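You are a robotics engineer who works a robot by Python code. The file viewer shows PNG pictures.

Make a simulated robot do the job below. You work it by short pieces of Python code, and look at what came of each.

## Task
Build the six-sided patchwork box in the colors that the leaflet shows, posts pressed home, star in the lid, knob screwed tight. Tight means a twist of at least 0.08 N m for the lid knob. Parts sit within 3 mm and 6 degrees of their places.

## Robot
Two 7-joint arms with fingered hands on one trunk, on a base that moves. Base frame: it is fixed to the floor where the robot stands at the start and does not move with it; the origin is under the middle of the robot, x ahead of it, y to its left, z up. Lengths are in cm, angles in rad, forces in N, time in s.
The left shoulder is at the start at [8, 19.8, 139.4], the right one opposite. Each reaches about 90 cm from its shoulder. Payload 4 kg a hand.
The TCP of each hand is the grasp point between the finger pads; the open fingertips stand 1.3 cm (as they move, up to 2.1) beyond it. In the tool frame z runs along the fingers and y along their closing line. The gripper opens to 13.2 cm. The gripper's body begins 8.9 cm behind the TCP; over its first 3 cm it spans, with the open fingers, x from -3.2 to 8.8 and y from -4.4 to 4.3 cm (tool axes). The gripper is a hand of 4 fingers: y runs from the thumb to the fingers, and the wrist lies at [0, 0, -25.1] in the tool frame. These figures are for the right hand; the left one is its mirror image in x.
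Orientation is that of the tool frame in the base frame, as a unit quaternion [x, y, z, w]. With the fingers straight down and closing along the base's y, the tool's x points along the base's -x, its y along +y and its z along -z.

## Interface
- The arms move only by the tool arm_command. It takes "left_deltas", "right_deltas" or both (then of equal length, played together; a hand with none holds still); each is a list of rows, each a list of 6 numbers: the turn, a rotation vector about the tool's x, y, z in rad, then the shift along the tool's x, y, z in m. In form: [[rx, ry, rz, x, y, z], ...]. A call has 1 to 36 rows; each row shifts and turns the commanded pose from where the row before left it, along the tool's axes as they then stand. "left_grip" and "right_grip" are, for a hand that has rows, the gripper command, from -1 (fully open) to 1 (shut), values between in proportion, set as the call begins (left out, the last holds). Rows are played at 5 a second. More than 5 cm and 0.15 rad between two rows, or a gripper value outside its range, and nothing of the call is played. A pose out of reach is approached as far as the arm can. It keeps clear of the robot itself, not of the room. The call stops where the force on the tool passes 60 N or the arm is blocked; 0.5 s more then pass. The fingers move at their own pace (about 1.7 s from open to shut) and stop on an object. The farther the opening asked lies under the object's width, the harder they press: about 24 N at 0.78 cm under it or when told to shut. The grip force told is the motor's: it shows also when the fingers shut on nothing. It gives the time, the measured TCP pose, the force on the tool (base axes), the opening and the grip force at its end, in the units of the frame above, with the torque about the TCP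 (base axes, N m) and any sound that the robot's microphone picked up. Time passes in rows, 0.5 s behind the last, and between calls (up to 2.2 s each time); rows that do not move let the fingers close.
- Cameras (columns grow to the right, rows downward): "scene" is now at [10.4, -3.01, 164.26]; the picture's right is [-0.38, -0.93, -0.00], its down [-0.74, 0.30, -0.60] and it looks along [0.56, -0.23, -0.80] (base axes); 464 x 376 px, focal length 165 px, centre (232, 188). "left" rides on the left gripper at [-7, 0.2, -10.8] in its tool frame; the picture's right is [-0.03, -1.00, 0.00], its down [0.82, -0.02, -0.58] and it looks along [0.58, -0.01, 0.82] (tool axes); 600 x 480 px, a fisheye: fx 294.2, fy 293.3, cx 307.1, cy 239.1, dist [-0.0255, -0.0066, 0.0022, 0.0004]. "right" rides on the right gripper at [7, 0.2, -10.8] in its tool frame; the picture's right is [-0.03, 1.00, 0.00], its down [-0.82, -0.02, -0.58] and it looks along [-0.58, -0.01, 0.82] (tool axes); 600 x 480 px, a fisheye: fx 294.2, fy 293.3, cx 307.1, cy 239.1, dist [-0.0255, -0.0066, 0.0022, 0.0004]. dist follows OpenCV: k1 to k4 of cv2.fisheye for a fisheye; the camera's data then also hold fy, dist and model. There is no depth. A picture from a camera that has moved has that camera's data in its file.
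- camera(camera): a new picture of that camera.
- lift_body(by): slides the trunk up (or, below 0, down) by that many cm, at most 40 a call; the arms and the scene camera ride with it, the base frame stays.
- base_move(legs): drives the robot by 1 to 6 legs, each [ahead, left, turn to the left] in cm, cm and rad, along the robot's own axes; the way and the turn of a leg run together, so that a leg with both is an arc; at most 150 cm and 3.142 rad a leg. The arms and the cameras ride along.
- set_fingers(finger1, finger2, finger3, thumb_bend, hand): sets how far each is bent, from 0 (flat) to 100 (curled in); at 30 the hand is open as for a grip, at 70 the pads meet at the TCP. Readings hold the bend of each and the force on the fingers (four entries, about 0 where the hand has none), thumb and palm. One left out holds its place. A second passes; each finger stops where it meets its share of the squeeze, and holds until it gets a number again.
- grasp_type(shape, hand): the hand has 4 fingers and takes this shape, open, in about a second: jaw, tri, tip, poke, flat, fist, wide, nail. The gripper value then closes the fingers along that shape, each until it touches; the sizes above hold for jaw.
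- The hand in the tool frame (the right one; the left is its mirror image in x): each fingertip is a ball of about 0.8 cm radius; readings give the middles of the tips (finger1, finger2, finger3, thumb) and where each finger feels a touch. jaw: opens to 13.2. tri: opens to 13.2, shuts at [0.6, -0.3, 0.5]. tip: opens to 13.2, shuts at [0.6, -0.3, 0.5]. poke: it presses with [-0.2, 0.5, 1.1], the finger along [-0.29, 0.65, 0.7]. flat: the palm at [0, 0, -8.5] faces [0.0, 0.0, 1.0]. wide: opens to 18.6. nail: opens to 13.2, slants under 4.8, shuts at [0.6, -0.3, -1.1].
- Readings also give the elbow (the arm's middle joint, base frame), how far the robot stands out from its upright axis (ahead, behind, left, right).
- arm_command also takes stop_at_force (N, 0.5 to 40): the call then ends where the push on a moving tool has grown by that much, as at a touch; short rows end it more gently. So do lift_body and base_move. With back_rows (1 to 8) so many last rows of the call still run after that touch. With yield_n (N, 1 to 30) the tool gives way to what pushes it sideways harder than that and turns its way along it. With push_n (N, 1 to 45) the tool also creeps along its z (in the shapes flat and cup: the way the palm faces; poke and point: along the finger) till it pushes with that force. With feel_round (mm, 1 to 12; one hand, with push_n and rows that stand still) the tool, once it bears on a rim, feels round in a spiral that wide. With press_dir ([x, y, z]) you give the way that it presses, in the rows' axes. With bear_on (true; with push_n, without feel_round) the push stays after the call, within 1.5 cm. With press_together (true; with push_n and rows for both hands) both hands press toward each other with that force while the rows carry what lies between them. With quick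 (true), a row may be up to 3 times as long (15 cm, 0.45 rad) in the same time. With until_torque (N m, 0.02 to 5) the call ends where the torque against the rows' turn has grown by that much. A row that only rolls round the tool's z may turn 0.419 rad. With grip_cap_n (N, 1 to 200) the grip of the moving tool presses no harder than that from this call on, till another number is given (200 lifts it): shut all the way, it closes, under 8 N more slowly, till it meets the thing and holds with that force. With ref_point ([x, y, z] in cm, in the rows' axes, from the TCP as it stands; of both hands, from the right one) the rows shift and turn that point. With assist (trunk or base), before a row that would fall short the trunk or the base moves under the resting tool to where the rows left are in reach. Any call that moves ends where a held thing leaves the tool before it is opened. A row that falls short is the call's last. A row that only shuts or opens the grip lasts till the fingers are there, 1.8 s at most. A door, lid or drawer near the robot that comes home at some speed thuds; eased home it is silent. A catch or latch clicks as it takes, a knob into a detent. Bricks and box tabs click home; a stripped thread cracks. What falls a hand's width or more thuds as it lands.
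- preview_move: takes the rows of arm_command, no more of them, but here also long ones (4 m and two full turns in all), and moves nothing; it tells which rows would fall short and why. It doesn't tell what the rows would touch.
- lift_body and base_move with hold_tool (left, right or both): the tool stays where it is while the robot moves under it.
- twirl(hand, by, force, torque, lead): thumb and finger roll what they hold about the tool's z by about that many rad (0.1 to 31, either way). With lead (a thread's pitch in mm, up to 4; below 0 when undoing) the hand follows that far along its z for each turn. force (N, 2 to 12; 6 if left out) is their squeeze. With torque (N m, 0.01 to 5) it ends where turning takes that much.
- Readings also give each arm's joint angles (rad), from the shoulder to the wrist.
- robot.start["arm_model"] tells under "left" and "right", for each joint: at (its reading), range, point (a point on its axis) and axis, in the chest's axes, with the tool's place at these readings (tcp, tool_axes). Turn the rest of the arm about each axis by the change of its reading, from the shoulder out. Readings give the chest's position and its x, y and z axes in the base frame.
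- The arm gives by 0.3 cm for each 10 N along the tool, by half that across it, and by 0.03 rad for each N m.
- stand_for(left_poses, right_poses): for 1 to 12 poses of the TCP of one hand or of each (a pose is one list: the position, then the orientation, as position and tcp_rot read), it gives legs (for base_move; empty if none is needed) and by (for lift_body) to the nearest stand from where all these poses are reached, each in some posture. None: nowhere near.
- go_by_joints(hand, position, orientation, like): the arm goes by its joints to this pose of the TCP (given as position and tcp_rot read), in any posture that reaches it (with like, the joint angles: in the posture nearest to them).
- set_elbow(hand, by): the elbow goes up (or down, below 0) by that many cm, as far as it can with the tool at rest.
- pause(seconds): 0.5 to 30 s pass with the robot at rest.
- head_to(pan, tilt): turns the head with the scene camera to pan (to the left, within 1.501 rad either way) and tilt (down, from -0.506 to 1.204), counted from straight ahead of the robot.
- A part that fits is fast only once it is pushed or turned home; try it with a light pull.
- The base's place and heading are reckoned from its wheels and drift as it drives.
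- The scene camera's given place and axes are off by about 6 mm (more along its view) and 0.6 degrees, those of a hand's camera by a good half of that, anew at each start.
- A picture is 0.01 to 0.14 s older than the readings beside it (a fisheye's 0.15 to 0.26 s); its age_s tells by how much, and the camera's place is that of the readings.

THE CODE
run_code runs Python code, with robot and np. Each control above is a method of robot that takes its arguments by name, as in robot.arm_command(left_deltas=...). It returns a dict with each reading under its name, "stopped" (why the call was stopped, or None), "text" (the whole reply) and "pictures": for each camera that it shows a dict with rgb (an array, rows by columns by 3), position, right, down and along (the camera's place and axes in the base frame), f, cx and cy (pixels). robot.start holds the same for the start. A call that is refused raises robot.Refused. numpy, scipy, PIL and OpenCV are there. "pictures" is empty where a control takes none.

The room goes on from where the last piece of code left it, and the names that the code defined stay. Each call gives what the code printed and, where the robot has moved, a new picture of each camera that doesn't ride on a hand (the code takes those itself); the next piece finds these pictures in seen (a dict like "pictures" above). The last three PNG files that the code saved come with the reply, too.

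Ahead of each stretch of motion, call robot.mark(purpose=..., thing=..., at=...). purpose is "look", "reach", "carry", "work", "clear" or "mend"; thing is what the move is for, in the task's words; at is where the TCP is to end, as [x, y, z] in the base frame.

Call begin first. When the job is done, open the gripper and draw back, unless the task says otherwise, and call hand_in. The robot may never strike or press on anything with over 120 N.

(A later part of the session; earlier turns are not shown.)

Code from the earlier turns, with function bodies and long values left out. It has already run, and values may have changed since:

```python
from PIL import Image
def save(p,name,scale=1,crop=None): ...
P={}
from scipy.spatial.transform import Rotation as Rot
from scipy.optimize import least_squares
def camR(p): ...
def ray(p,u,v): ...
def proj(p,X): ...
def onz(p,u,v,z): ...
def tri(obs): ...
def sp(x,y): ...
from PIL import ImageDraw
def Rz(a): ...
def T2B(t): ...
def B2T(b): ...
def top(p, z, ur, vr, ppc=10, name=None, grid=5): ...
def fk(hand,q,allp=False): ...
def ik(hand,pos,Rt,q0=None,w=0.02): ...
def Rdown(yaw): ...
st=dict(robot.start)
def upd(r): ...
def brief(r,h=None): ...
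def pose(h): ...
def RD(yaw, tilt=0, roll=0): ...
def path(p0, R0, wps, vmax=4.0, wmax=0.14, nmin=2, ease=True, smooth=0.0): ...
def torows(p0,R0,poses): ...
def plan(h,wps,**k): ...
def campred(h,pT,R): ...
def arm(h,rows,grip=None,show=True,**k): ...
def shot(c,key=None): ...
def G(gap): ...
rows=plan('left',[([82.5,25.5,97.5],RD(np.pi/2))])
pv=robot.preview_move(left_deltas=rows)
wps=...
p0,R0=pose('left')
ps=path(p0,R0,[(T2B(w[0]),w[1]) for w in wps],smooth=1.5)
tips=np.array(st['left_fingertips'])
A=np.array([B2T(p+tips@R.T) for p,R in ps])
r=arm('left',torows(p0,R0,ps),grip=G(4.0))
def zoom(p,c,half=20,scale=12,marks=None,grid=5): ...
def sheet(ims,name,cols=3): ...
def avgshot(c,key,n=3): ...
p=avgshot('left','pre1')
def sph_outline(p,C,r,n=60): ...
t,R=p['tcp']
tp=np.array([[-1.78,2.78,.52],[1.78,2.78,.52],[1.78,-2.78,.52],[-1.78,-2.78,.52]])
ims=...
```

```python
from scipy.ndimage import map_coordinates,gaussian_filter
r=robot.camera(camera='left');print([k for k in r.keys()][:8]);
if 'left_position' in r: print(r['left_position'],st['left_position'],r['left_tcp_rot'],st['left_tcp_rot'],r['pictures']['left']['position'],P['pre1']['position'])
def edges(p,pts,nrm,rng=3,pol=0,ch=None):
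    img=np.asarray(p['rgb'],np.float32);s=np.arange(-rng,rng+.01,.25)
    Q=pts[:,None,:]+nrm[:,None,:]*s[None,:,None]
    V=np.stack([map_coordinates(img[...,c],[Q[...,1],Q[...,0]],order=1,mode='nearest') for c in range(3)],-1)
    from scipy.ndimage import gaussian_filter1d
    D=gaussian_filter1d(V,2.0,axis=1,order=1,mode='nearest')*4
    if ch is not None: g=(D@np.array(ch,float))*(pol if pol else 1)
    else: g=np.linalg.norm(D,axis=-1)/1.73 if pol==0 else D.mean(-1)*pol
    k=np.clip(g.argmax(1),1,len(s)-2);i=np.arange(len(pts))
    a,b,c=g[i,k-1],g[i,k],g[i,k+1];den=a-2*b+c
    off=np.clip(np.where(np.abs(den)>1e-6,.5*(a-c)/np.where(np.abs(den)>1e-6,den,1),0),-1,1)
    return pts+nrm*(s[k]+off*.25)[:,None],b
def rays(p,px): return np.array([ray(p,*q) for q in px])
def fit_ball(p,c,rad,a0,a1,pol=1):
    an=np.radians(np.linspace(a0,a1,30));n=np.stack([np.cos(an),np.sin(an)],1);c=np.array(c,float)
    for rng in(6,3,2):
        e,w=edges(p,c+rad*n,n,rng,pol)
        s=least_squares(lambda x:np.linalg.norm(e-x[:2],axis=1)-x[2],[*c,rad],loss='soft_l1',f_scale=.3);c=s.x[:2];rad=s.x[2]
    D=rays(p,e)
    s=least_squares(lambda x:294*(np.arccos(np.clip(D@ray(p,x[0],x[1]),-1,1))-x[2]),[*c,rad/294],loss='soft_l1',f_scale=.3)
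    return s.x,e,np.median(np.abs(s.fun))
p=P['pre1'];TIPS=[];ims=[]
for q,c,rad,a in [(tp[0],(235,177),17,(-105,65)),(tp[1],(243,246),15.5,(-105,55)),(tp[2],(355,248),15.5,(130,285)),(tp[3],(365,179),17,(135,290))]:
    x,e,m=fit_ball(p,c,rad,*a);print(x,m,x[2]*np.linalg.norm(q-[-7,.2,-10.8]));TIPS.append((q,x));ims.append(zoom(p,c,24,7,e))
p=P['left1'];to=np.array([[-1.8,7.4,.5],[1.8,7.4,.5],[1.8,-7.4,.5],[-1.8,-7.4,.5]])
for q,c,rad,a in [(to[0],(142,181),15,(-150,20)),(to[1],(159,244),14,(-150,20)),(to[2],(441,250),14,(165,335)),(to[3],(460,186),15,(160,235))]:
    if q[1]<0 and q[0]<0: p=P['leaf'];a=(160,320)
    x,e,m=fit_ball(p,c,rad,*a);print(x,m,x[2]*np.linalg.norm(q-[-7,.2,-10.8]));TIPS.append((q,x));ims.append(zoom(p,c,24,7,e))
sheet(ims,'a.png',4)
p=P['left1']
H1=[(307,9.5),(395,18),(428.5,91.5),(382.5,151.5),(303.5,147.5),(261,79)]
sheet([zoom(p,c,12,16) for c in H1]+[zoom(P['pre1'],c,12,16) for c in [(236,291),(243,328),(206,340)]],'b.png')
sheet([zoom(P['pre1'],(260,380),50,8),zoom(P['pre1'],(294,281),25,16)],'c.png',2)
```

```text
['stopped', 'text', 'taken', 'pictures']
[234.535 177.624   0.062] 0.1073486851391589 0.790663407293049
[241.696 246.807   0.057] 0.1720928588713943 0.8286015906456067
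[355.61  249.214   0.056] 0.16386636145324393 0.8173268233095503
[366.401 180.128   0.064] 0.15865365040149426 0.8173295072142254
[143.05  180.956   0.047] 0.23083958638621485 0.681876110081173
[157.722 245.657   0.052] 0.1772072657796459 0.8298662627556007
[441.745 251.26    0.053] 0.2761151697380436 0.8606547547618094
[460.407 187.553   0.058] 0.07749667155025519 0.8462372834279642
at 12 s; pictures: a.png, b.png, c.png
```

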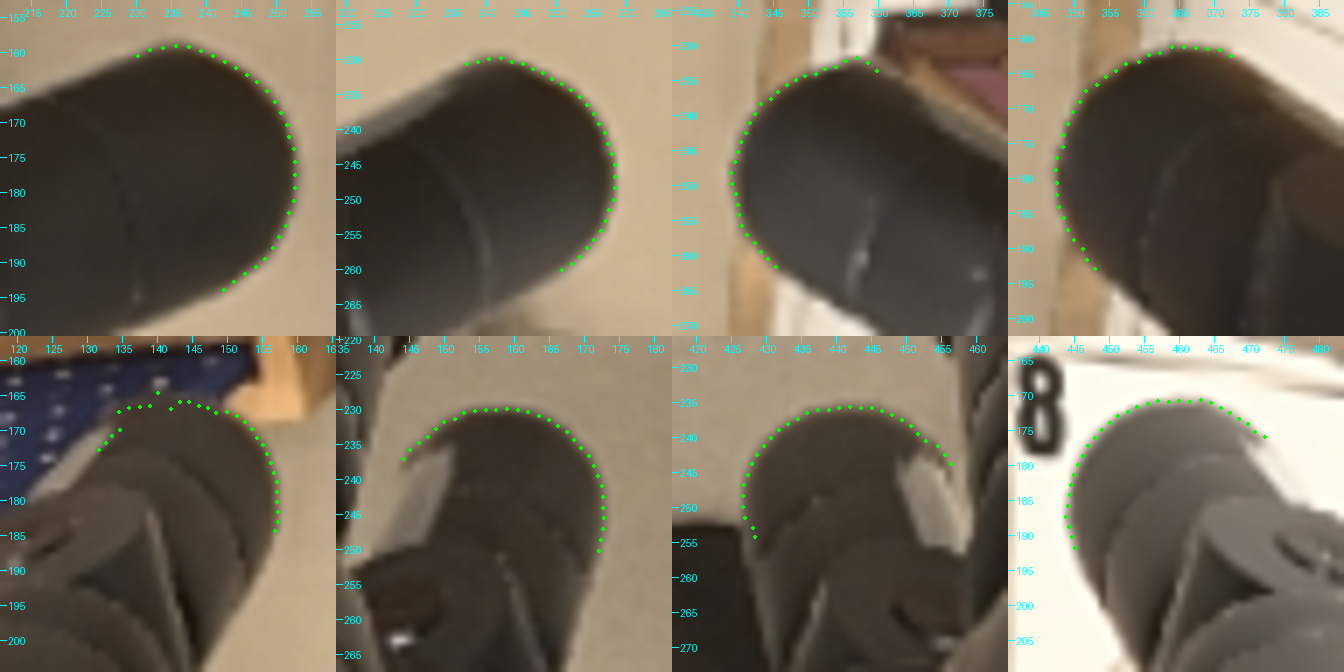

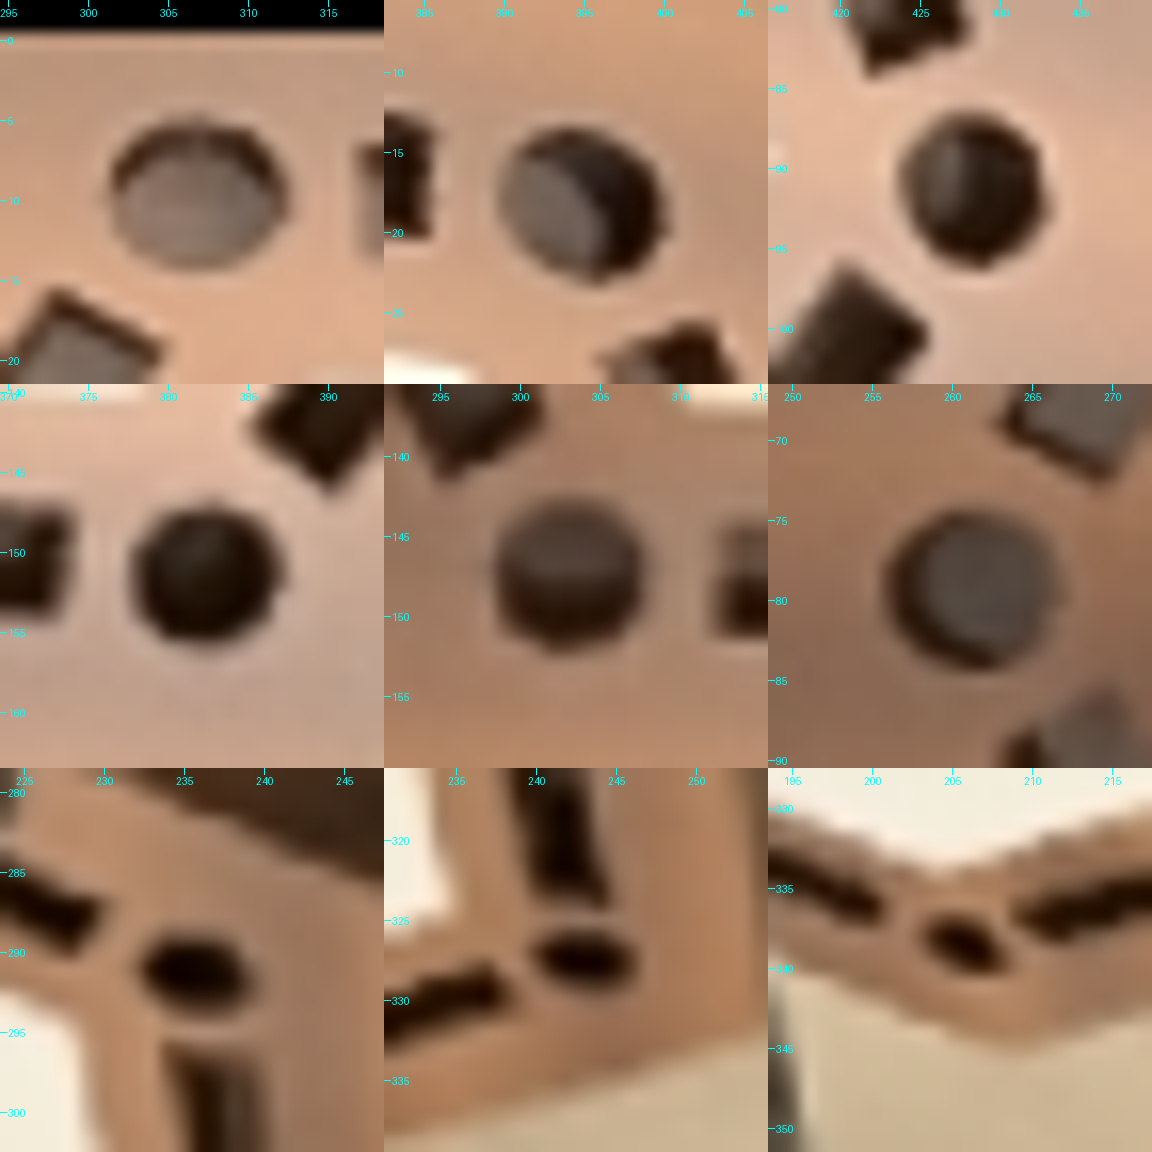

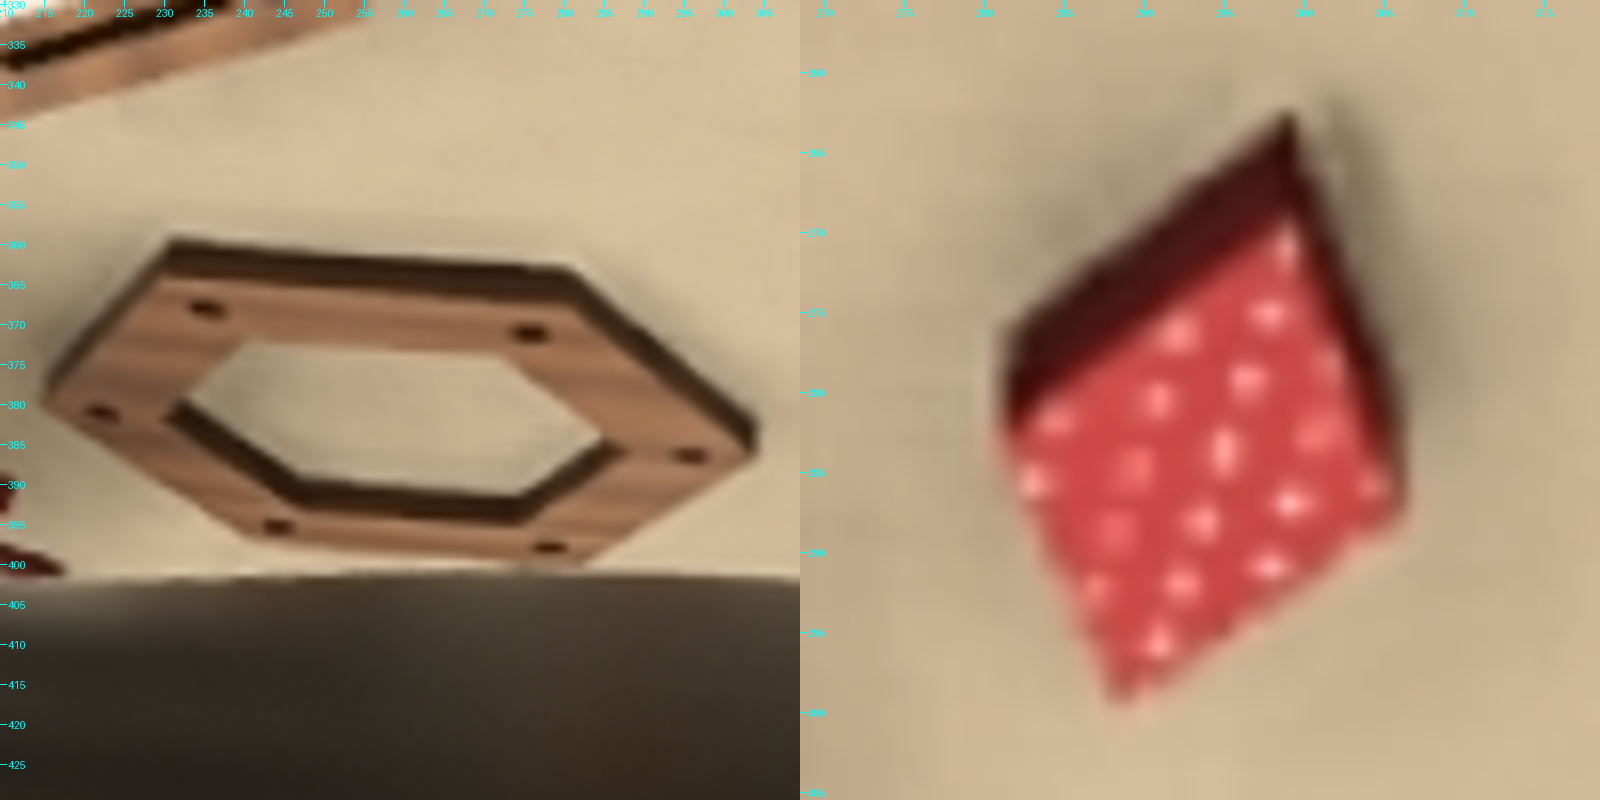

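```python
def darkc(p,c,h=4):
    g=np.asarray(p['rgb'],float).mean(-1);c=np.array(c,float)
    for _ in range(4):
        x0,y0=int(round(c[0])),int(round(c[1]));w=g[y0-h:y0+h+1,x0-h:x0+h+1];bg=np.percentile(w,70);m=np.clip((bg-w)/(bg-w.min())-.25,0,.5)
        Y,X=np.mgrid[y0-h:y0+h+1,x0-h:x0+h+1];c=np.array([(m*X).sum(),(m*Y).sum()])/m.sum()
    return c
OBS=[] # (pic key, point name, px, sigma)
for a,c in zip([30,330,270,210,150,90],[(306.9,9.7),(394.9,18.3),(428.3,91.3),(382.3,151.3),(303.1,147.4),(261.4,79.4)]): OBS.append(('left1',('B',a),c,.3))
for a,c in zip([30,330,270],[(235.8,291.5),(243.0,327.4),(205.7,338.5)]): OBS.append(('pre1',('B',a),c,.3))
for a,c in zip([120,60,0,300,240,180],[(235.3,368.0),(275.6,371.1),(295.7,386.4),(278.1,397.7),(244.1,395.3),(222.0,381.1)]): OBS.append(('pre1',('F',a),darkc(P['pre1'],c),.3))
for a,c in zip([60,120,180,240],[(522.3,25.8),(515.3,86.3),(545.3,130.3),(579.3,116.8)]): OBS.append(('left1',('F',a),darkc(P['left1'],c,5),.4))
for a,c in zip([0,300],[(540.5,358.5),(581.3,371.7)]): OBS.append(('leaf',('F',a),darkc(P['leaf'],c,5),.4))
for k,c in enumerate([(287.0,206.7),(287.3,125.0),(289.0,33.0)]): OBS.append(('pre1',('P',k),c,.4))
for k,c in [(1,(50.3,306.3)),(2,(21.2,297.0))]: OBS.append(('leaf',('P',k),c,.6))
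Rn={'left':np.array([[-.0255,-.9997,0.0],[.8158,-.0205,-.578],[.578,-.0145,.816]]).T}
U_,_,V_=np.linalg.svd(Rn['left']);Rn['left']=U_@V_
Rn['right']=np.diag([-1,1,1.])@Rn['left']@np.diag([-1,1,1.])
Cn={'left':np.array([-7,.2,-10.8]),'right':np.array([7,.2,-10.8])}
print(Rn['right'].T, (Rdown(0).T@camR(P['right'])).T)
def withpose(p,pos,R):
    q=dict(p);q['position']=pos;q['right'],q['down'],q['along']=R.T;return q
def corr(p,c,e=None):
    R=camR(p);pos=p['position']+R@c[3:];R=R@Rot.from_rotvec(c[:3]).as_matrix()
    if e is not None: pos=pos+e[3:];R=Rot.from_rotvec(e[:3]).as_matrix()@R
    return withpose(p,pos,R)
def hexpt(h,a): return np.array([h[0]+h[4]*np.cos(np.radians(a)+h[3]),h[1]+h[4]*np.sin(np.radians(a)+h[3]),h[2]])
def solveL(OBS,TIPS,wt=1.,verbose=True):
    keys=sorted({o[0] for o in OBS})
    def unpack(x): return x[:6],x[6:11],x[11:16],x[16:21],x[21:].reshape(-1,6)
    def pt(n,B,F,Pp):
        if n[0]=='B':return hexpt(B,n[1])
        if n[0]=='F':return hexpt(F,n[1])
        return np.array([Pp[0]+Pp[3]*n[1],Pp[1]+Pp[4]*n[1],Pp[2]])
    def f(x):
        c,B,F,Pp,E=unpack(x);cams={k:corr(P[k],c,E[i]) for i,k in enumerate(keys)};res=[]
        for k,n,px,s in OBS: res+=list((proj(cams[k],T2B(pt(n,B,F,Pp)))-px)/s)
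        tc=corr(withpose(P['left'],Cn['left'],Rn['left']),c)
        for q,t in TIPS: res+=list((proj(tc,q)-t[:2])/1.2*wt)
        res+=list(c[:3]/.008)+list(c[3:]/.4)+list((E/[.002,.002,.002,.06,.06,.06]).ravel())+[(B[4]-F[4])/.01]
        return np.array(res)
    s=least_squares(f,np.r_[np.zeros(6),71,6,83,0,6.9,77,-19,82,0,6.9,83,25,90,0,6,np.zeros(6*len(keys))],loss='soft_l1',f_scale=2)
    c,B,F,Pp,E=unpack(s.x);sd=np.sqrt(np.diag(np.linalg.inv(s.jac.T@s.jac)))
    if verbose:
        print('c',c.round(4),sd[:6].round(4),'tool',Rn['left']@c[3:]);print('B',B,sd[6:11]);print('F',F);print('P',Pp,sd[16:21]);print(dict(zip(keys,E.round(3))));print('rms',np.sqrt(np.mean(s.fun[:2*len(OBS)]**2)),s.fun[2*len(OBS):2*len(OBS)+2*len(TIPS)].round(1))
    return c,B,F,Pp,dict(zip(keys,E))
TL=[t for i,t in enumerate(TIPS) if i!=4]
solveL(OBS,TL,0.001)
cL,Bh,Fh,Pp,EE=solveL(OBS,TL,1)
```

```text
[[-0.025  1.    -0.   ]
 [-0.816 -0.021 -0.578]
 [-0.578 -0.015  0.816]] [[-0.025  1.    -0.001]
 [-0.816 -0.021 -0.577]
 [-0.577 -0.014  0.816]]
c [-0.022 -0.005 -0.001 -0.152  0.203  0.066] [0.003 0.002 0.004 0.245 0.128 0.086] tool [ 0.208  0.147 -0.063]
B [68.849  5.279 86.513 -0.013  6.606] [0.076 0.335 0.395 0.003 0.102]
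F [ 74.357 -17.095  85.019  -0.022   6.619]
P [80.981 22.647 92.094  0.065  5.387] [0.241 0.138 0.165 0.023 0.065]
{'leaf': array([ 0.001, -0.   , -0.   , -0.   , -0.005, -0.003]), 'left1': array([ 0.004, -0.001, -0.001,  0.002,  0.005,  0.041]), 'pre1': array([-0.001, -0.002,  0.002, -0.002, -0.001, -0.038])}
rms 3.576398805354714 [ 0. -0.  0. -0.  0. -0.  0. -0.  0. -0.  0. -0.  0. -0.]
c [-0.023 -0.003  0.004  0.409 -0.082  0.226] [0.003 0.002 0.002 0.038 0.05  0.054] tool [ 0.053 -0.411  0.232]
B [68.96   4.476 85.504 -0.015  6.826] [0.074 0.088 0.135 0.003 0.04 ]
F [ 74.603 -18.613  84.118  -0.025   6.84 ]
P [81.582 22.768 91.864  0.083  5.382] [0.063 0.095 0.114 0.021 0.048]
{'leaf': array([ 0.002,  0.   , -0.001, -0.023,  0.022, -0.042]), 'left1': array([ 0.003, -0.002, -0.   ,  0.03 , -0.023,  0.063]), 'pre1': array([-0.003, -0.001,  0.001, -0.007,  0.001, -0.016])}
rms 3.5748559581812516 [-0.6  1.5  0.3 -0.8  0.6 -1.2 -0.5  1.1  1.  -1.  -0.4 -1.7  0.3  0.5]
at 12 s; pictures: none, as the robot has not moved
```

```python
def showres(OBS,c,B,F,Pp,EE):
    for k,n,px,s in OBS:
        X=hexpt(B,n[1]) if n[0]=='B' else hexpt(F,n[1]) if n[0]=='F' else np.array([Pp[0]+Pp[3]*n[1],Pp[1]+Pp[4]*n[1],Pp[2]])
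        print(k,n,(proj(corr(P[k],c,EE[k]),T2B(X))-px).round(1))
showres(OBS,cL,Bh,Fh,Pp,EE)
for k in('left1','leaf','pre1'):print(k,B2T(P[k]['position']),B2T(P[k]['along']))
```

```text
left1 ('B', 30) [-0.2 -0.3]
left1 ('B', 330) [ 0.5 -0.2]
left1 ('B', 270) [0.4 0.3]
left1 ('B', 210) [0.1 0.2]
left1 ('B', 150) [0. 0.]
left1 ('B', 90) [-0.2 -0.1]
pre1 ('B', 30) [-0.3  0.1]
pre1 ('B', 330) [-0.2 -0.9]
pre1 ('B', 270) [ 0.6 -1.2]
pre1 ('F', 120) [1.1 2.3]
pre1 ('F', 60) [-0.3  2.2]
pre1 ('F', 0) [-4.  0.]
pre1 ('F', 300) [3.4 0.1]
pre1 ('F', 240) [-1.   0.5]
pre1 ('F', 180) [ 0.8 -3.9]
left1 ('F', 60) [-0.1  0.3]
left1 ('F', 120) [-0.4  0.2]
left1 ('F', 180) [-0.4 -0.3]
left1 ('F', 240) [-0.2 -0.4]
leaf ('F', 0) [0.2 0.2]
leaf ('F', 300) [-0.3  0.1]
pre1 ('P', 0) [ 0.  -0.1]
pre1 ('P', 1) [-0.   0.2]
pre1 ('P', 2) [ 0.  -0.1]
leaf ('P', 1) [-0.1 -0.2]
leaf ('P', 2) [0.1 0.3]
left1 [ 71.169   8.063 109.42 ] [-0.579 -0.009 -0.815]
leaf [ 71.017   7.222 106.74 ] [ 0.829 -0.015 -0.559]
pre1 [ 82.234  32.354 108.46 ] [ 0.014 -0.575 -0.818]
at 12 s; pictures: none, as the robot has not moved
```

```python
man=dict(zip([120,60,0,300,240,180],[(235.3,368.0),(275.6,371.1),(295.7,386.4),(278.1,397.7),(244.1,395.3),(222.0,381.1)]))
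OBS=[(k,n,man[n[1]],s) if (k=='pre1' and n[0]=='F') else (k,n,px,s) for k,n,px,s in OBS]
solveL(OBS,TL,0.001)
cL,Bh,Fh,Pp,EE=solveL(OBS,TL,1)
showres(OBS,cL,Bh,Fh,Pp,EE)
CC={'left':cL,'right':np.zeros(6)}
def cam(k,h='left'): return corr(P[k],CC[h],EE.get(k))
top(cam('left1'),Bh[2],(58,80),(-7,16),45,'a.png',1)
```

```text
c [-0.008 -0.    -0.001  0.504  0.226  0.179] [0.003 0.002 0.003 0.263 0.118 0.082] tool [ 0.275 -0.511  0.015]
B [68.986  4.25  85.024 -0.011  6.982] [0.073 0.351 0.409 0.003 0.108]
F [ 74.849 -19.19   83.982  -0.025   6.984]
P [81.706 22.618 91.581  0.053  5.499] [0.251 0.129 0.174 0.022 0.065]
{'leaf': array([-0.   ,  0.   ,  0.001, -0.009,  0.004,  0.01 ]), 'left1': array([ 0.001,  0.001, -0.001, -0.004,  0.011,  0.011]), 'pre1': array([-0.   , -0.001,  0.001,  0.014, -0.015, -0.021])}
rms 0.35649492179566505 [-0. -0. -0. -0. -0. -0. -0. -0. -0. -0. -0. -0. -0. -0.]
c [-0.009  0.     0.     0.373  0.108  0.261] [0.003 0.002 0.002 0.037 0.044 0.052] tool [ 0.229 -0.379  0.151]
B [69.026  4.375 85.037 -0.011  6.946] [0.066 0.082 0.13  0.003 0.038]
F [ 74.863 -18.917  84.046  -0.025   6.948]
P [81.674 22.758 91.717  0.052  5.415] [0.064 0.092 0.111 0.02  0.047]
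{'leaf': array([ 0.001,  0.001,  0.001, -0.051,  0.044, -0.006]), 'left1': array([ 0.   ,  0.001, -0.001, -0.001,  0.012,  0.023]), 'pre1': array([-0.001, -0.002,  0.002,  0.052, -0.059, -0.016])}
rms 0.35798905556243993 [-0.6  0.8 -0.1 -0.8  0.6 -0.9 -0.4  0.8  0.4 -1.3 -0.4 -1.2  0.2  0.6]
left1 ('B', 30) [-0.1 -0.1]
left1 ('B', 330) [ 0. -0.]
left1 ('B', 270) [0.  0.1]
left1 ('B', 210) [0.1 0.1]
left1 ('B', 150) [0.1 0. ]
left1 ('B', 90) [-0.  -0.2]
pre1 ('B', 30) [-0.1 -0.1]
pre1 ('B', 330) [-0.1 -0. ]
pre1 ('B', 270) [ 0.1 -0.1]
pre1 ('F', 120) [0.1 0.2]
pre1 ('F', 60) [0.  0.1]
pre1 ('F', 0) [-0.2  0. ]
pre1 ('F', 300) [-0.2 -0.1]
pre1 ('F', 240) [ 0.1 -0.1]
pre1 ('F', 180) [0.3 0. ]
left1 ('F', 60) [-0.2 -0.2]
left1 ('F', 120) [-0.1  0.1]
left1 ('F', 180) [-0.   0.2]
left1 ('F', 240) [ 0.1 -0. ]
leaf ('F', 0) [0.1 0. ]
leaf ('F', 300) [-0.1  0. ]
pre1 ('P', 0) [0.  0.1]
pre1 ('P', 1) [-0.  -0.1]
pre1 ('P', 2) [0.1 0.1]
leaf ('P', 1) [-0.2 -0. ]
leaf ('P', 2) [-0.3  0.4]
at 12 s; pictures: a.png
```

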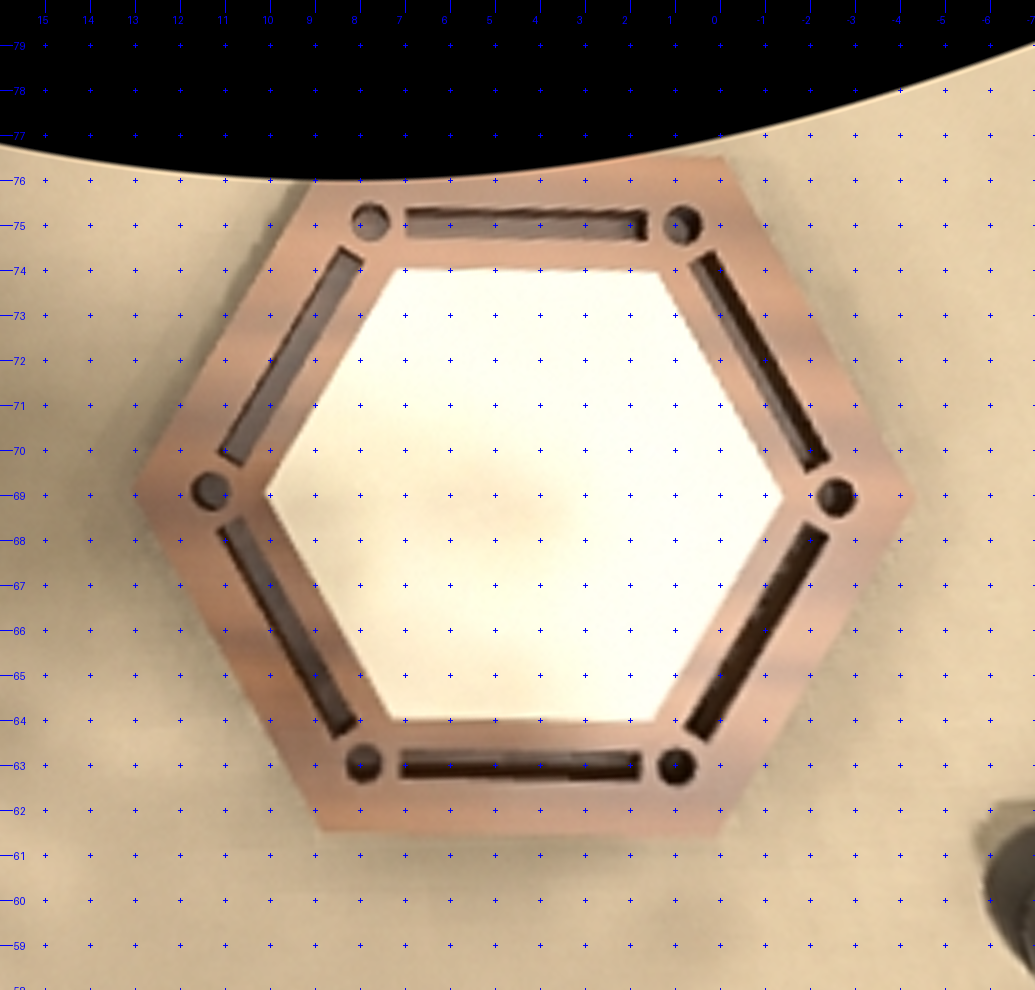

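```python
def go(h,wps,grip=None,smooth=0.6,vmax=4.0,wmax=0.14,nmin=2,**k):
    rows=plan(h,wps,smooth=smooth,vmax=vmax,wmax=wmax,nmin=nmin)
    assert len(rows)<=36,len(rows)
    return arm(h,rows,grip,**k)
def toolcam(p,h): return corr(withpose(p,Cn[h],Rn[h]),CC[h])
def pictool(p,h):
    R=camR(p)@Rn[h].T;return p['position']-R@Cn[h],R
robot.mark(purpose='reach',thing='post',at=T2B([81.67,20.96,91]).tolist())
r=go('left',[([81.67,20.96,94.5],RD(np.pi/2)),([81.67,20.96,91.0],RD(np.pi/2))],grip=G(3.0),vmax=3)
print(r['left_fingertips'])
p=avgshot('left','g1');t,R=pictool(p,'left');print(B2T(t),B2T(R[:,2]))
pc=cam('g1')
def circ(c,r,n=24): 
    an=np.linspace(0,2*np.pi,n,endpoint=False);return T2B(np.array(c)+r*np.stack([np.cos(an),np.sin(an),0*an],1))
def postT(k): return np.array([Pp[0]+Pp[3]*k,Pp[1]+Pp[4]*k,Pp[2]])
save(p,'l.png',2)
sheet([zoom(p,proj(pc,T2B(postT(k))),35,8,proj(pc,circ(postT(k),.62))) for k in (0,1)],'a.png',2)
```

```text
t=13.9 stop=None
 left T[81.62 20.87 91.  ] F[ 0.1 -0.4 -0.4] M[0.01 0.02 0.  ] gap 2.98 gf 0.0
{"left joints allow a turn about the tool's z of": [2.269, -3.665]}
[[-1.74, 2.3, 0.5], [1.82, 2.2, 0.47], [1.77, -2.21, 0.46], [-1.83, -2.29, 0.57]]
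[81.792 21.022 91.018] [ 0.001 -0.007 -1.   ]
at 14 s; pictures: scene, l.png, a.png
```

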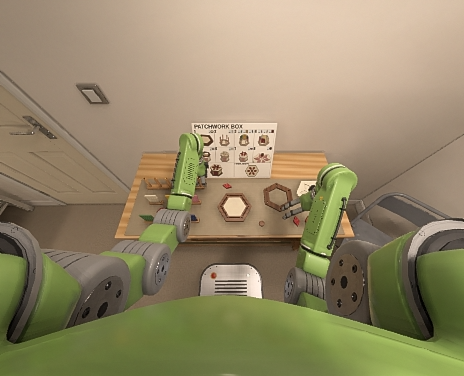

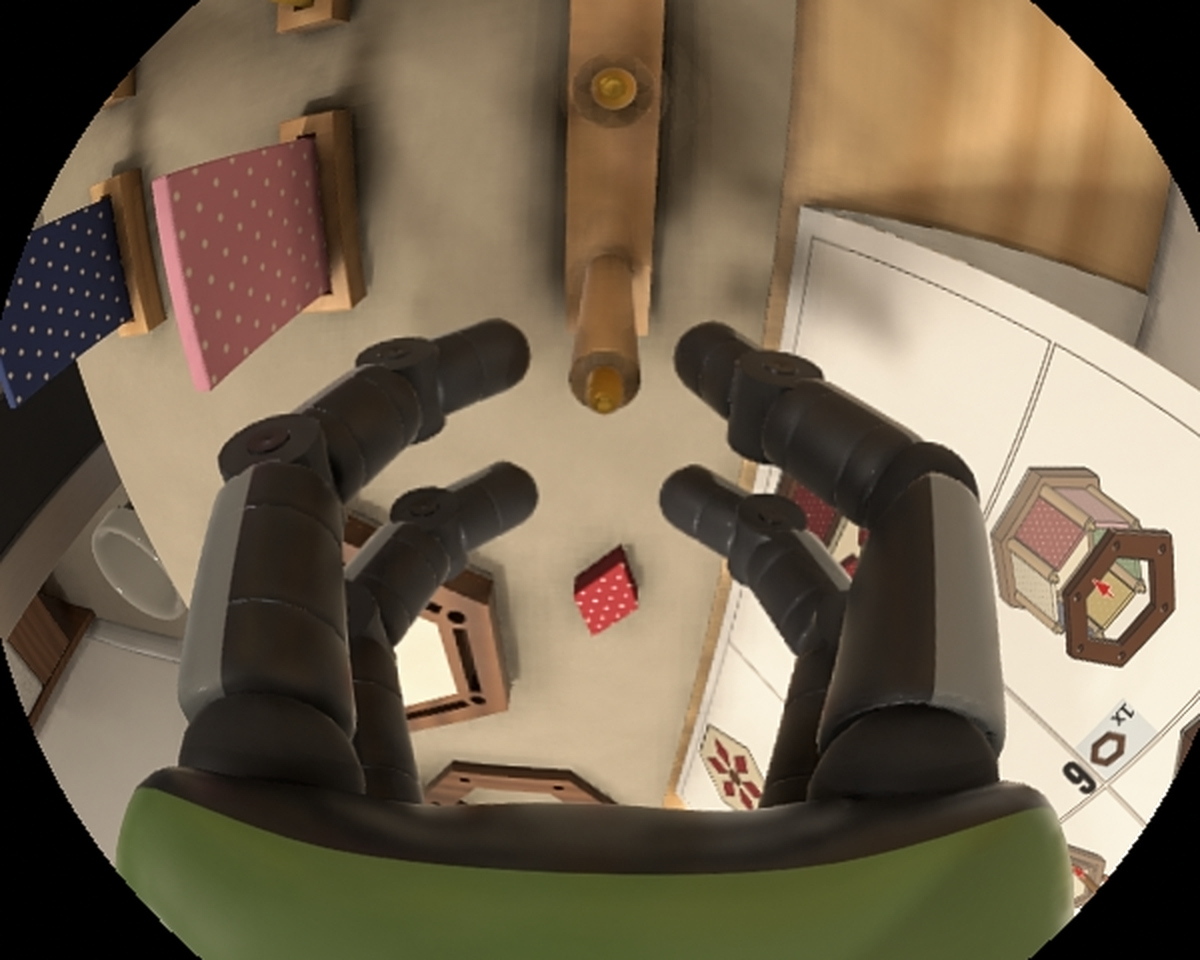

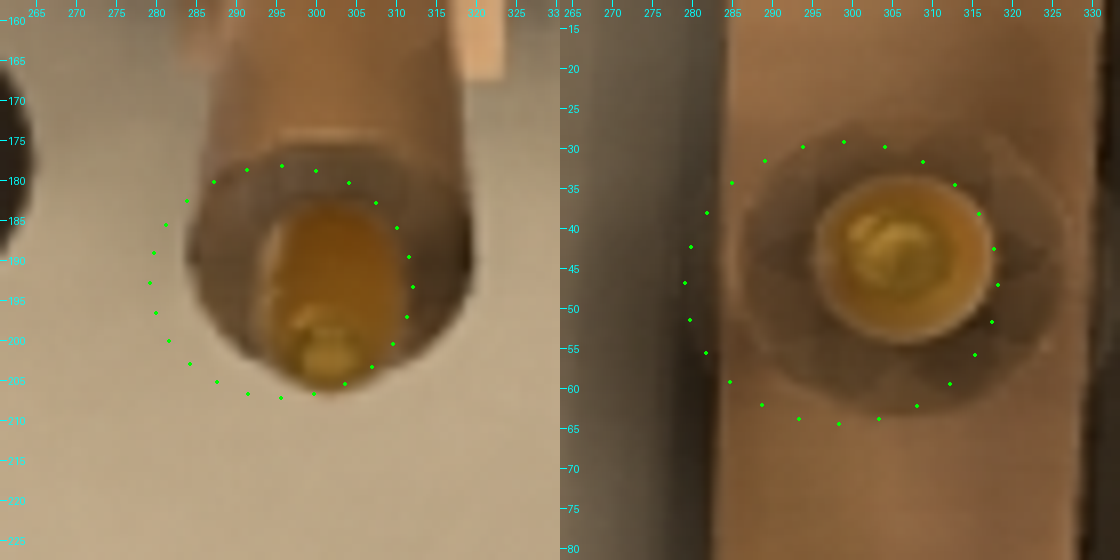

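```python
p=P['g1']
OBS+= [('g1',('P',0),(301.7,190.5),.5),('g1',('P',1),(306.5,44.5),.5)]
for a,c in [(30,(228.5,308.5))]: OBS.append(('g1',('B',a),darkc(p,c,5),.5))
def solveL(OBS,TIPS,wt=1.,verbose=True):
    keys=sorted({o[0] for o in OBS})
    def unpack(x): return x[:6],x[6:11],x[11:16],x[16:21],x[21:].reshape(-1,6)
    def pt(n,B,F,Pp):
        if n[0]=='B':return hexpt(B,n[1])
        if n[0]=='F':return hexpt(F,n[1])
        return np.array([Pp[0]+Pp[3]*n[1],Pp[1]+Pp[4]*n[1],Pp[2]])
    def f(x):
        c,B,F,Pp,E=unpack(x);cams={k:corr(P[k],c,E[i]) for i,k in enumerate(keys)};res=[]
        for k,n,px,s in OBS: res+=list((proj(cams[k],T2B(pt(n,B,F,Pp)))-px)/s)
        tc=corr(withpose(P['left'],Cn['left'],Rn['left']),c)
        for q,t in TIPS: res+=list((proj(tc,q)-t[:2])/1.2*wt)
        res+=list(c[:3]/.008)+list(c[3:]/.4)+list((E/[.002,.002,.002,.09,.09,.09]).ravel())+[(B[4]-F[4])/.01]
        return np.array(res)
    s=least_squares(f,np.r_[np.zeros(6),69,4.4,85,0,6.9,75,-19,84,0,6.9,81.7,22.7,91.7,0,5.4,np.zeros(6*len(keys))],loss='soft_l1',f_scale=2)
    c,B,F,Pp,E=unpack(s.x);sd=np.sqrt(np.diag(np.linalg.inv(s.jac.T@s.jac)))
    if verbose:
        print('c',c.round(4),sd[:6].round(4),'tool',Rn['left']@c[3:]);print('B',B,sd[6:11]);print('F',F);print('P',Pp,sd[16:21]);print(dict(zip(keys,E.round(3))));print('rms',np.sqrt(np.mean(s.fun[:2*len(OBS)]**2)))
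    return c,B,F,Pp,dict(zip(keys,E))
cL,Bh,Fh,Pp,EE=solveL(OBS,TL,1);CC['left']=cL
def intool(k,XT,h='left'):
    pc=cam(k,h);tc=toolcam(P[k],h)
    return tc['position']+camR(tc)@camR(pc).T@(T2B(XT)-pc['position'])
print(intool('g1',postT(0)),intool('g1',postT(0)-[0,0,1.2]))
pc=cam('g1');print([B2T(onz(pc,*q,Pp[2])) for q in [(283.8,190),(319.8,190)]])
print([(z,B2T(onz(pc,303,127,z))) for z in (83,84,84.5,85)])
```

```text
c [-0.009  0.     0.001  0.367  0.105  0.271] [0.003 0.002 0.002 0.036 0.044 0.055] tool [ 0.233 -0.373  0.16 ]
B [69.065  4.356 84.934 -0.012  6.974] [0.073 0.104 0.135 0.003 0.04 ]
F [ 74.9   -19.058  83.921  -0.026   6.976]
P [81.774 22.814 91.676  0.061  5.415] [0.076 0.092 0.127 0.018 0.056]
{'g1': array([ 0.   ,  0.   , -0.   , -0.128,  0.016,  0.018]), 'leaf': array([ 0.   ,  0.   ,  0.001, -0.049,  0.037, -0.012]), 'left1': array([ 0.   ,  0.   , -0.001,  0.024, -0.003,  0.027]), 'pre1': array([-0.001, -0.001,  0.001,  0.182, -0.051, -0.033])}
rms 0.3480527421480727
[-1.82  -0.106 -0.654] [-1.828 -0.105  0.546]
[array([81.092, 22.832, 91.676]), array([82.45 , 22.855, 91.676])]
[(83, array([81.717, 23.107, 83.   ])), (84, array([81.724, 23.36 , 84.   ])), (84.5, array([81.728, 23.487, 84.5  ])), (85, array([81.732, 23.614, 85.   ]))]
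at 14 s; pictures: none, as the robot has not moved
```

```python
Z6=[0.]*6
r=arm('left',[Z6],grip=1)
print(r['text'])
p=avgshot('left','g1c');save(p,'l.png',2)
```

```text
t=15.2 stop=None
 left T[81.63 20.85 91.  ] F[-0.4 -0.3 -0.7] M[ 0.04  0.02 -0.02] gap 0.9 gf 0.0
{'left_mean force': [-0.17, 0.06, 0.0], 'right_mean force': [-0.03, -0.14, 0.16], "left joints allow a turn about the tool's z of": [2.269, -3.665]}
time_s: 15.2
left_position: [83.43, -11.75, 91.0]
left_tcp_rot: [-0.554, 0.832, -0.002, -0.002]
left_contact_force: [-0.5, -0.1, -0.7]
left_mean force: [-0.17, 0.06, 0.0]
left_torque: [0.04, 0.0, -0.02]
left_finger_gap: 0.9
left_finger_force: 0.0
left_shape: tri
left_bend: [65.0, 69.0, 69.0, 67.0]
left_finger forces: [0.3, 0.0, 0.1, 0.0, 0.4, 0.1]
left_fingertips: [[-1.89, 1.7, 0.47], [1.79, 1.09, 0.47], [1.75, -0.97, 0.47], [-1.83, -1.2, 0.61]]
left_joint angles: [-0.108, 0.318, 0.297, 1.222, 2.295, 2.316, -0.737]
left_elbow: [56.66, 3.37, 111.69]
right_position: [46.58, -44.12, 98.81]
right_tcp_rot: [0.199, 0.98, 0.001, -0.001]
right_contact_force: [1.2, 0.5, -0.1]
right_mean force: [-0.03, -0.14, 0.16]
right_torque: [0.02, -0.01, 0.01]
right_finger_gap: 13.19
right_finger_force: 0.1
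right_shape: jaw
right_bend: [30.0, 30.0, 30.0, 30.0]
right_finger forces: [0.0, 0.0, 0.0, 0.0, 0.0, 0.1]
right_fingertips: [[1.83, 7.39, 0.53], [-1.78, 7.38, 0.48], [-1.8, -7.46, 0.48], [1.84, -7.38, 0.51]]
right_joint angles: [0.361, -0.726, 1.197, 1.566, 1.929, 2.773, -0.005]
right_elbow: [25.54, -24.0, 113.45]
left joints allow a turn about the tool's z of: [2.269, -3.665]
trunk travel left (down, up): [-80.4, 3.6]
robot x, y, heading: [25.81, -2.62, -0.399]
stands out: [62.3, 27.5, 27.5, 38.2]
chest position: [26.34, -3.14, 139.32]
chest axes: [[0.9208, -0.3899, -0.0019], [0.3899, 0.9208, 0.0003], [0.0016, -0.001, 1.0]]
head pan, tilt: [0.0, 1.051]
at 15 s; pictures: scene, l.png
```

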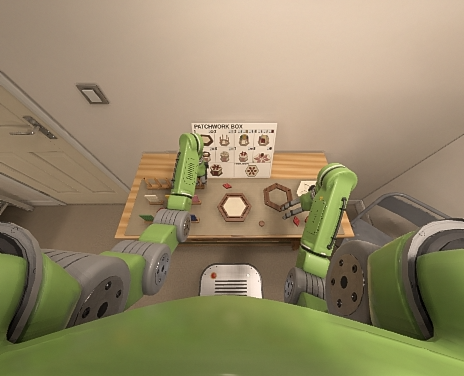

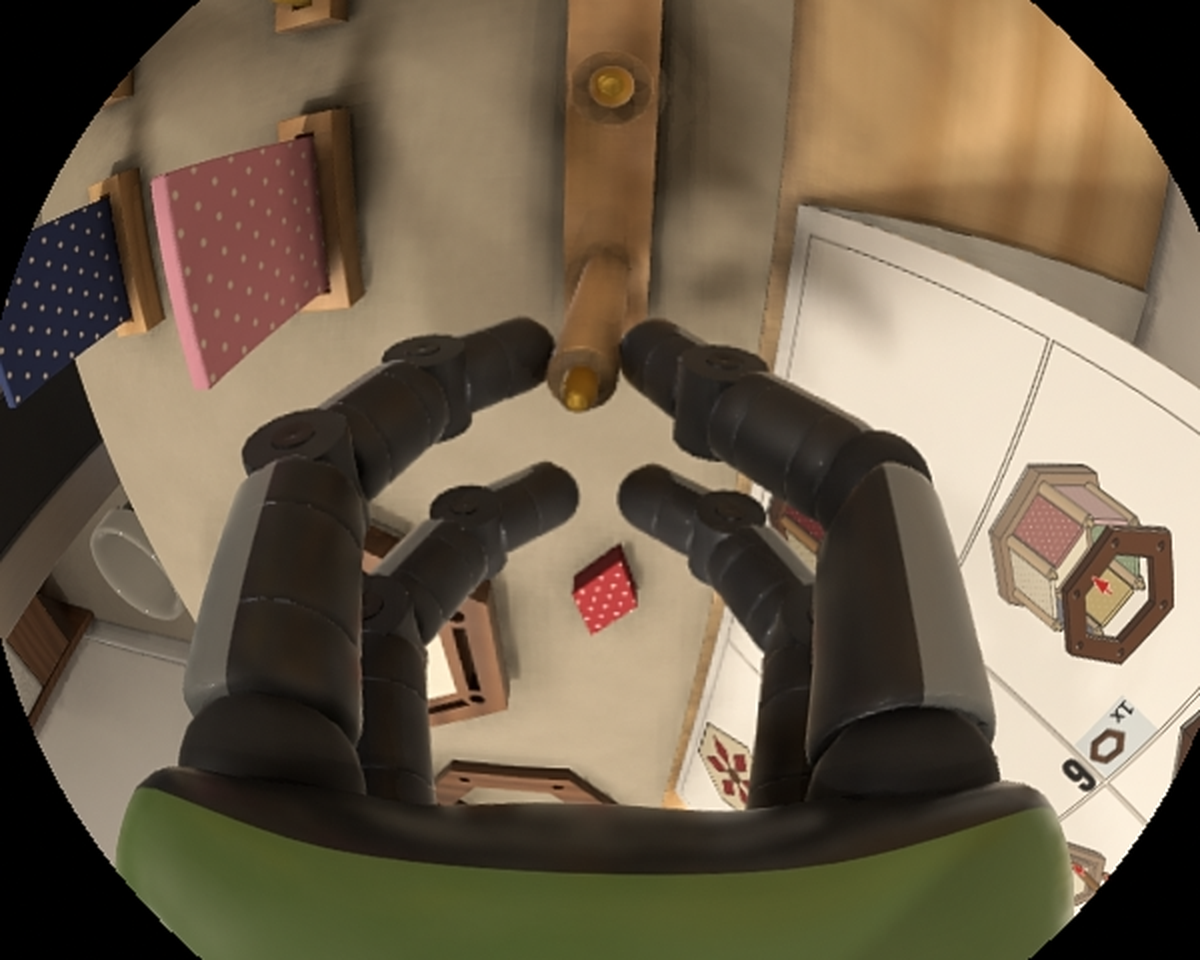

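```python
def fing(r,h='left'):
    print({k.replace(h+'_',''):v for k,v in r.items() if k.startswith(h+'_') and any(w in k for w in('bend','finger','touch','feel'))})
r=upd(robot.pause(seconds=0.5));brief(r,'left');fing(r)
p=avgshot('left','g1c');save(p,'l.png',2)
```

```text
t=15.7 stop=None
 left T[81.64 20.86 91.02] F[ 1.1  0.7 -0.3] M[-0.04  0.    0.01] gap 0.55 gf 24.7
{'finger_gap': 0.55, 'finger_force': 24.7, 'bend': [66.0, 71.0, 71.0, 68.0], 'finger forces': [14.0, 0.0, 0.0, 0.1, 14.0, 0.0], 'fingertips': [[-1.8, 1.55, 0.43], [1.77, 0.48, 0.42], [1.82, -0.58, 0.4], [-1.82, -0.89, 0.46]], 'touch': [[-1.79, 0.98, 0.4], None, None, [-1.78, -0.45, 0.51]]}
at 16 s; pictures: scene, l.png
```

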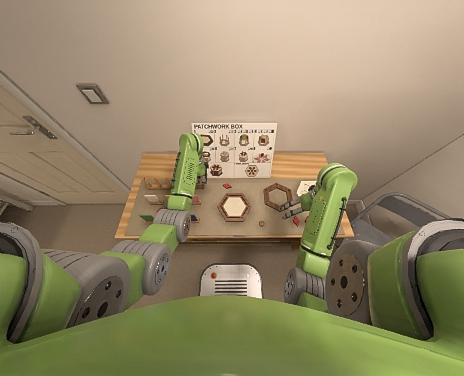

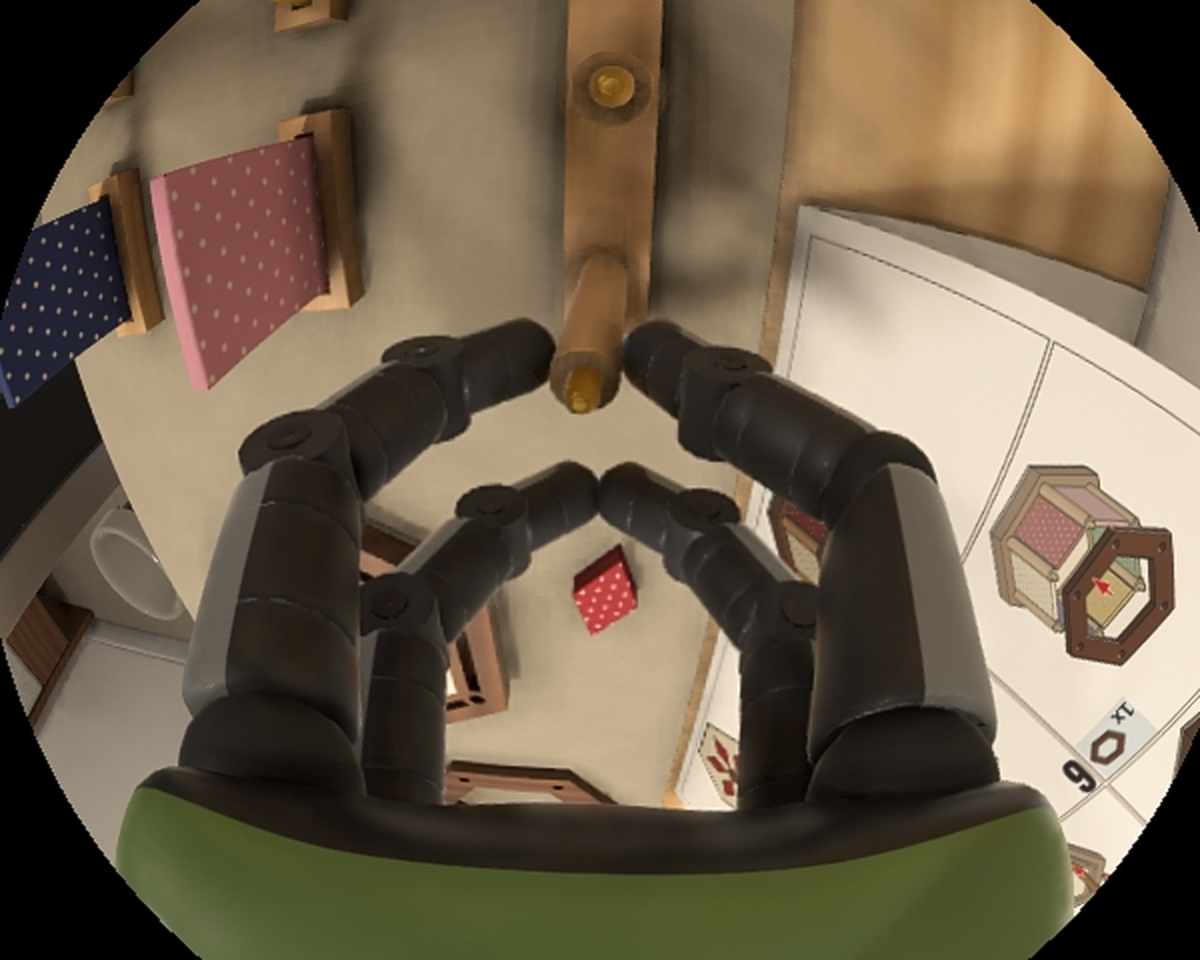

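```python
h=hexpt(Bh,270);tgt=[h[0]+.1,h[1]-1.8,95.0]
robot.mark(purpose='carry',thing='post',at=T2B(tgt).tolist())
p0=B2T(pose('left')[0])
r=go('left',[(p0+[0,0,2.5],RD(np.pi/2))],vmax=1.2,nmin=3)
fing(r)
if r['left_finger forces'][0]>8 and not r['stopped']:
    r=go('left',[(p0+[-1,-2,4.5],RD(np.pi/2)),(tgt,RD(np.pi/2))],vmax=3.5)
    fing(r)
p=avgshot('left','h1');save(p,'l.png',2);sheet([zoom(p,(296,165),55,10)],'a.png',1)
p=avgshot('right','h1r');save(p,'r.png',4,(420,100,600,330))
```

```text
t=17.1 stop=None
 left T[81.7  20.8  93.51] F[ 0.8 -0.2  0. ] M[-0.02  0.    0.  ] gap 0.57 gf 24.2
{'left_touch': [[-1.82, 0.97, 0.42], None, None, [-1.83, -0.33, 0.39]], "left joints allow a turn about the tool's z of": [2.269, -3.84]}
{'finger_gap': 0.57, 'finger_force': 24.2, 'bend': [67.0, 72.0, 72.0, 68.0], 'finger forces': [21.3, 0.0, 0.1, 0.0, 21.2, 0.0], 'fingertips': [[-1.81, 1.35, 0.4], [1.77, 0.48, 0.42], [1.82, -0.58, 0.4], [-1.77, -0.9, 0.42]], 'touch': [[-1.82, 0.97, 0.42], None, None, [-1.83, -0.33, 0.39]]}
t=19.7 stop=None
 left T[69.08 -4.35 95.13] F[-0.2  0.  -0.5] M[ 0.    0.   -0.01] gap 0.51 gf 10.9
{'left_touch': [[-1.89, 0.94, 0.37], None, None, [-1.82, -0.45, 0.54]], "left joints allow a turn about the tool's z of": [2.793, -3.316]}
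{'finger_gap': 0.51, 'finger_force': 10.9, 'bend': [67.0, 71.0, 71.0, 68.0], 'finger forces': [9.8, 0.0, 0.0, 0.1, 9.7, 0.0], 'fingertips': [[-1.81, 1.35, 0.4], [1.77, 0.48, 0.42], [1.82, -0.58, 0.4], [-1.77, -0.98, 0.51]], 'touch': [[-1.89, 0.94, 0.37], None, None, [-1.82, -0.45, 0.54]]}
at 20 s; pictures: scene, l.png, a.png, r.png
```

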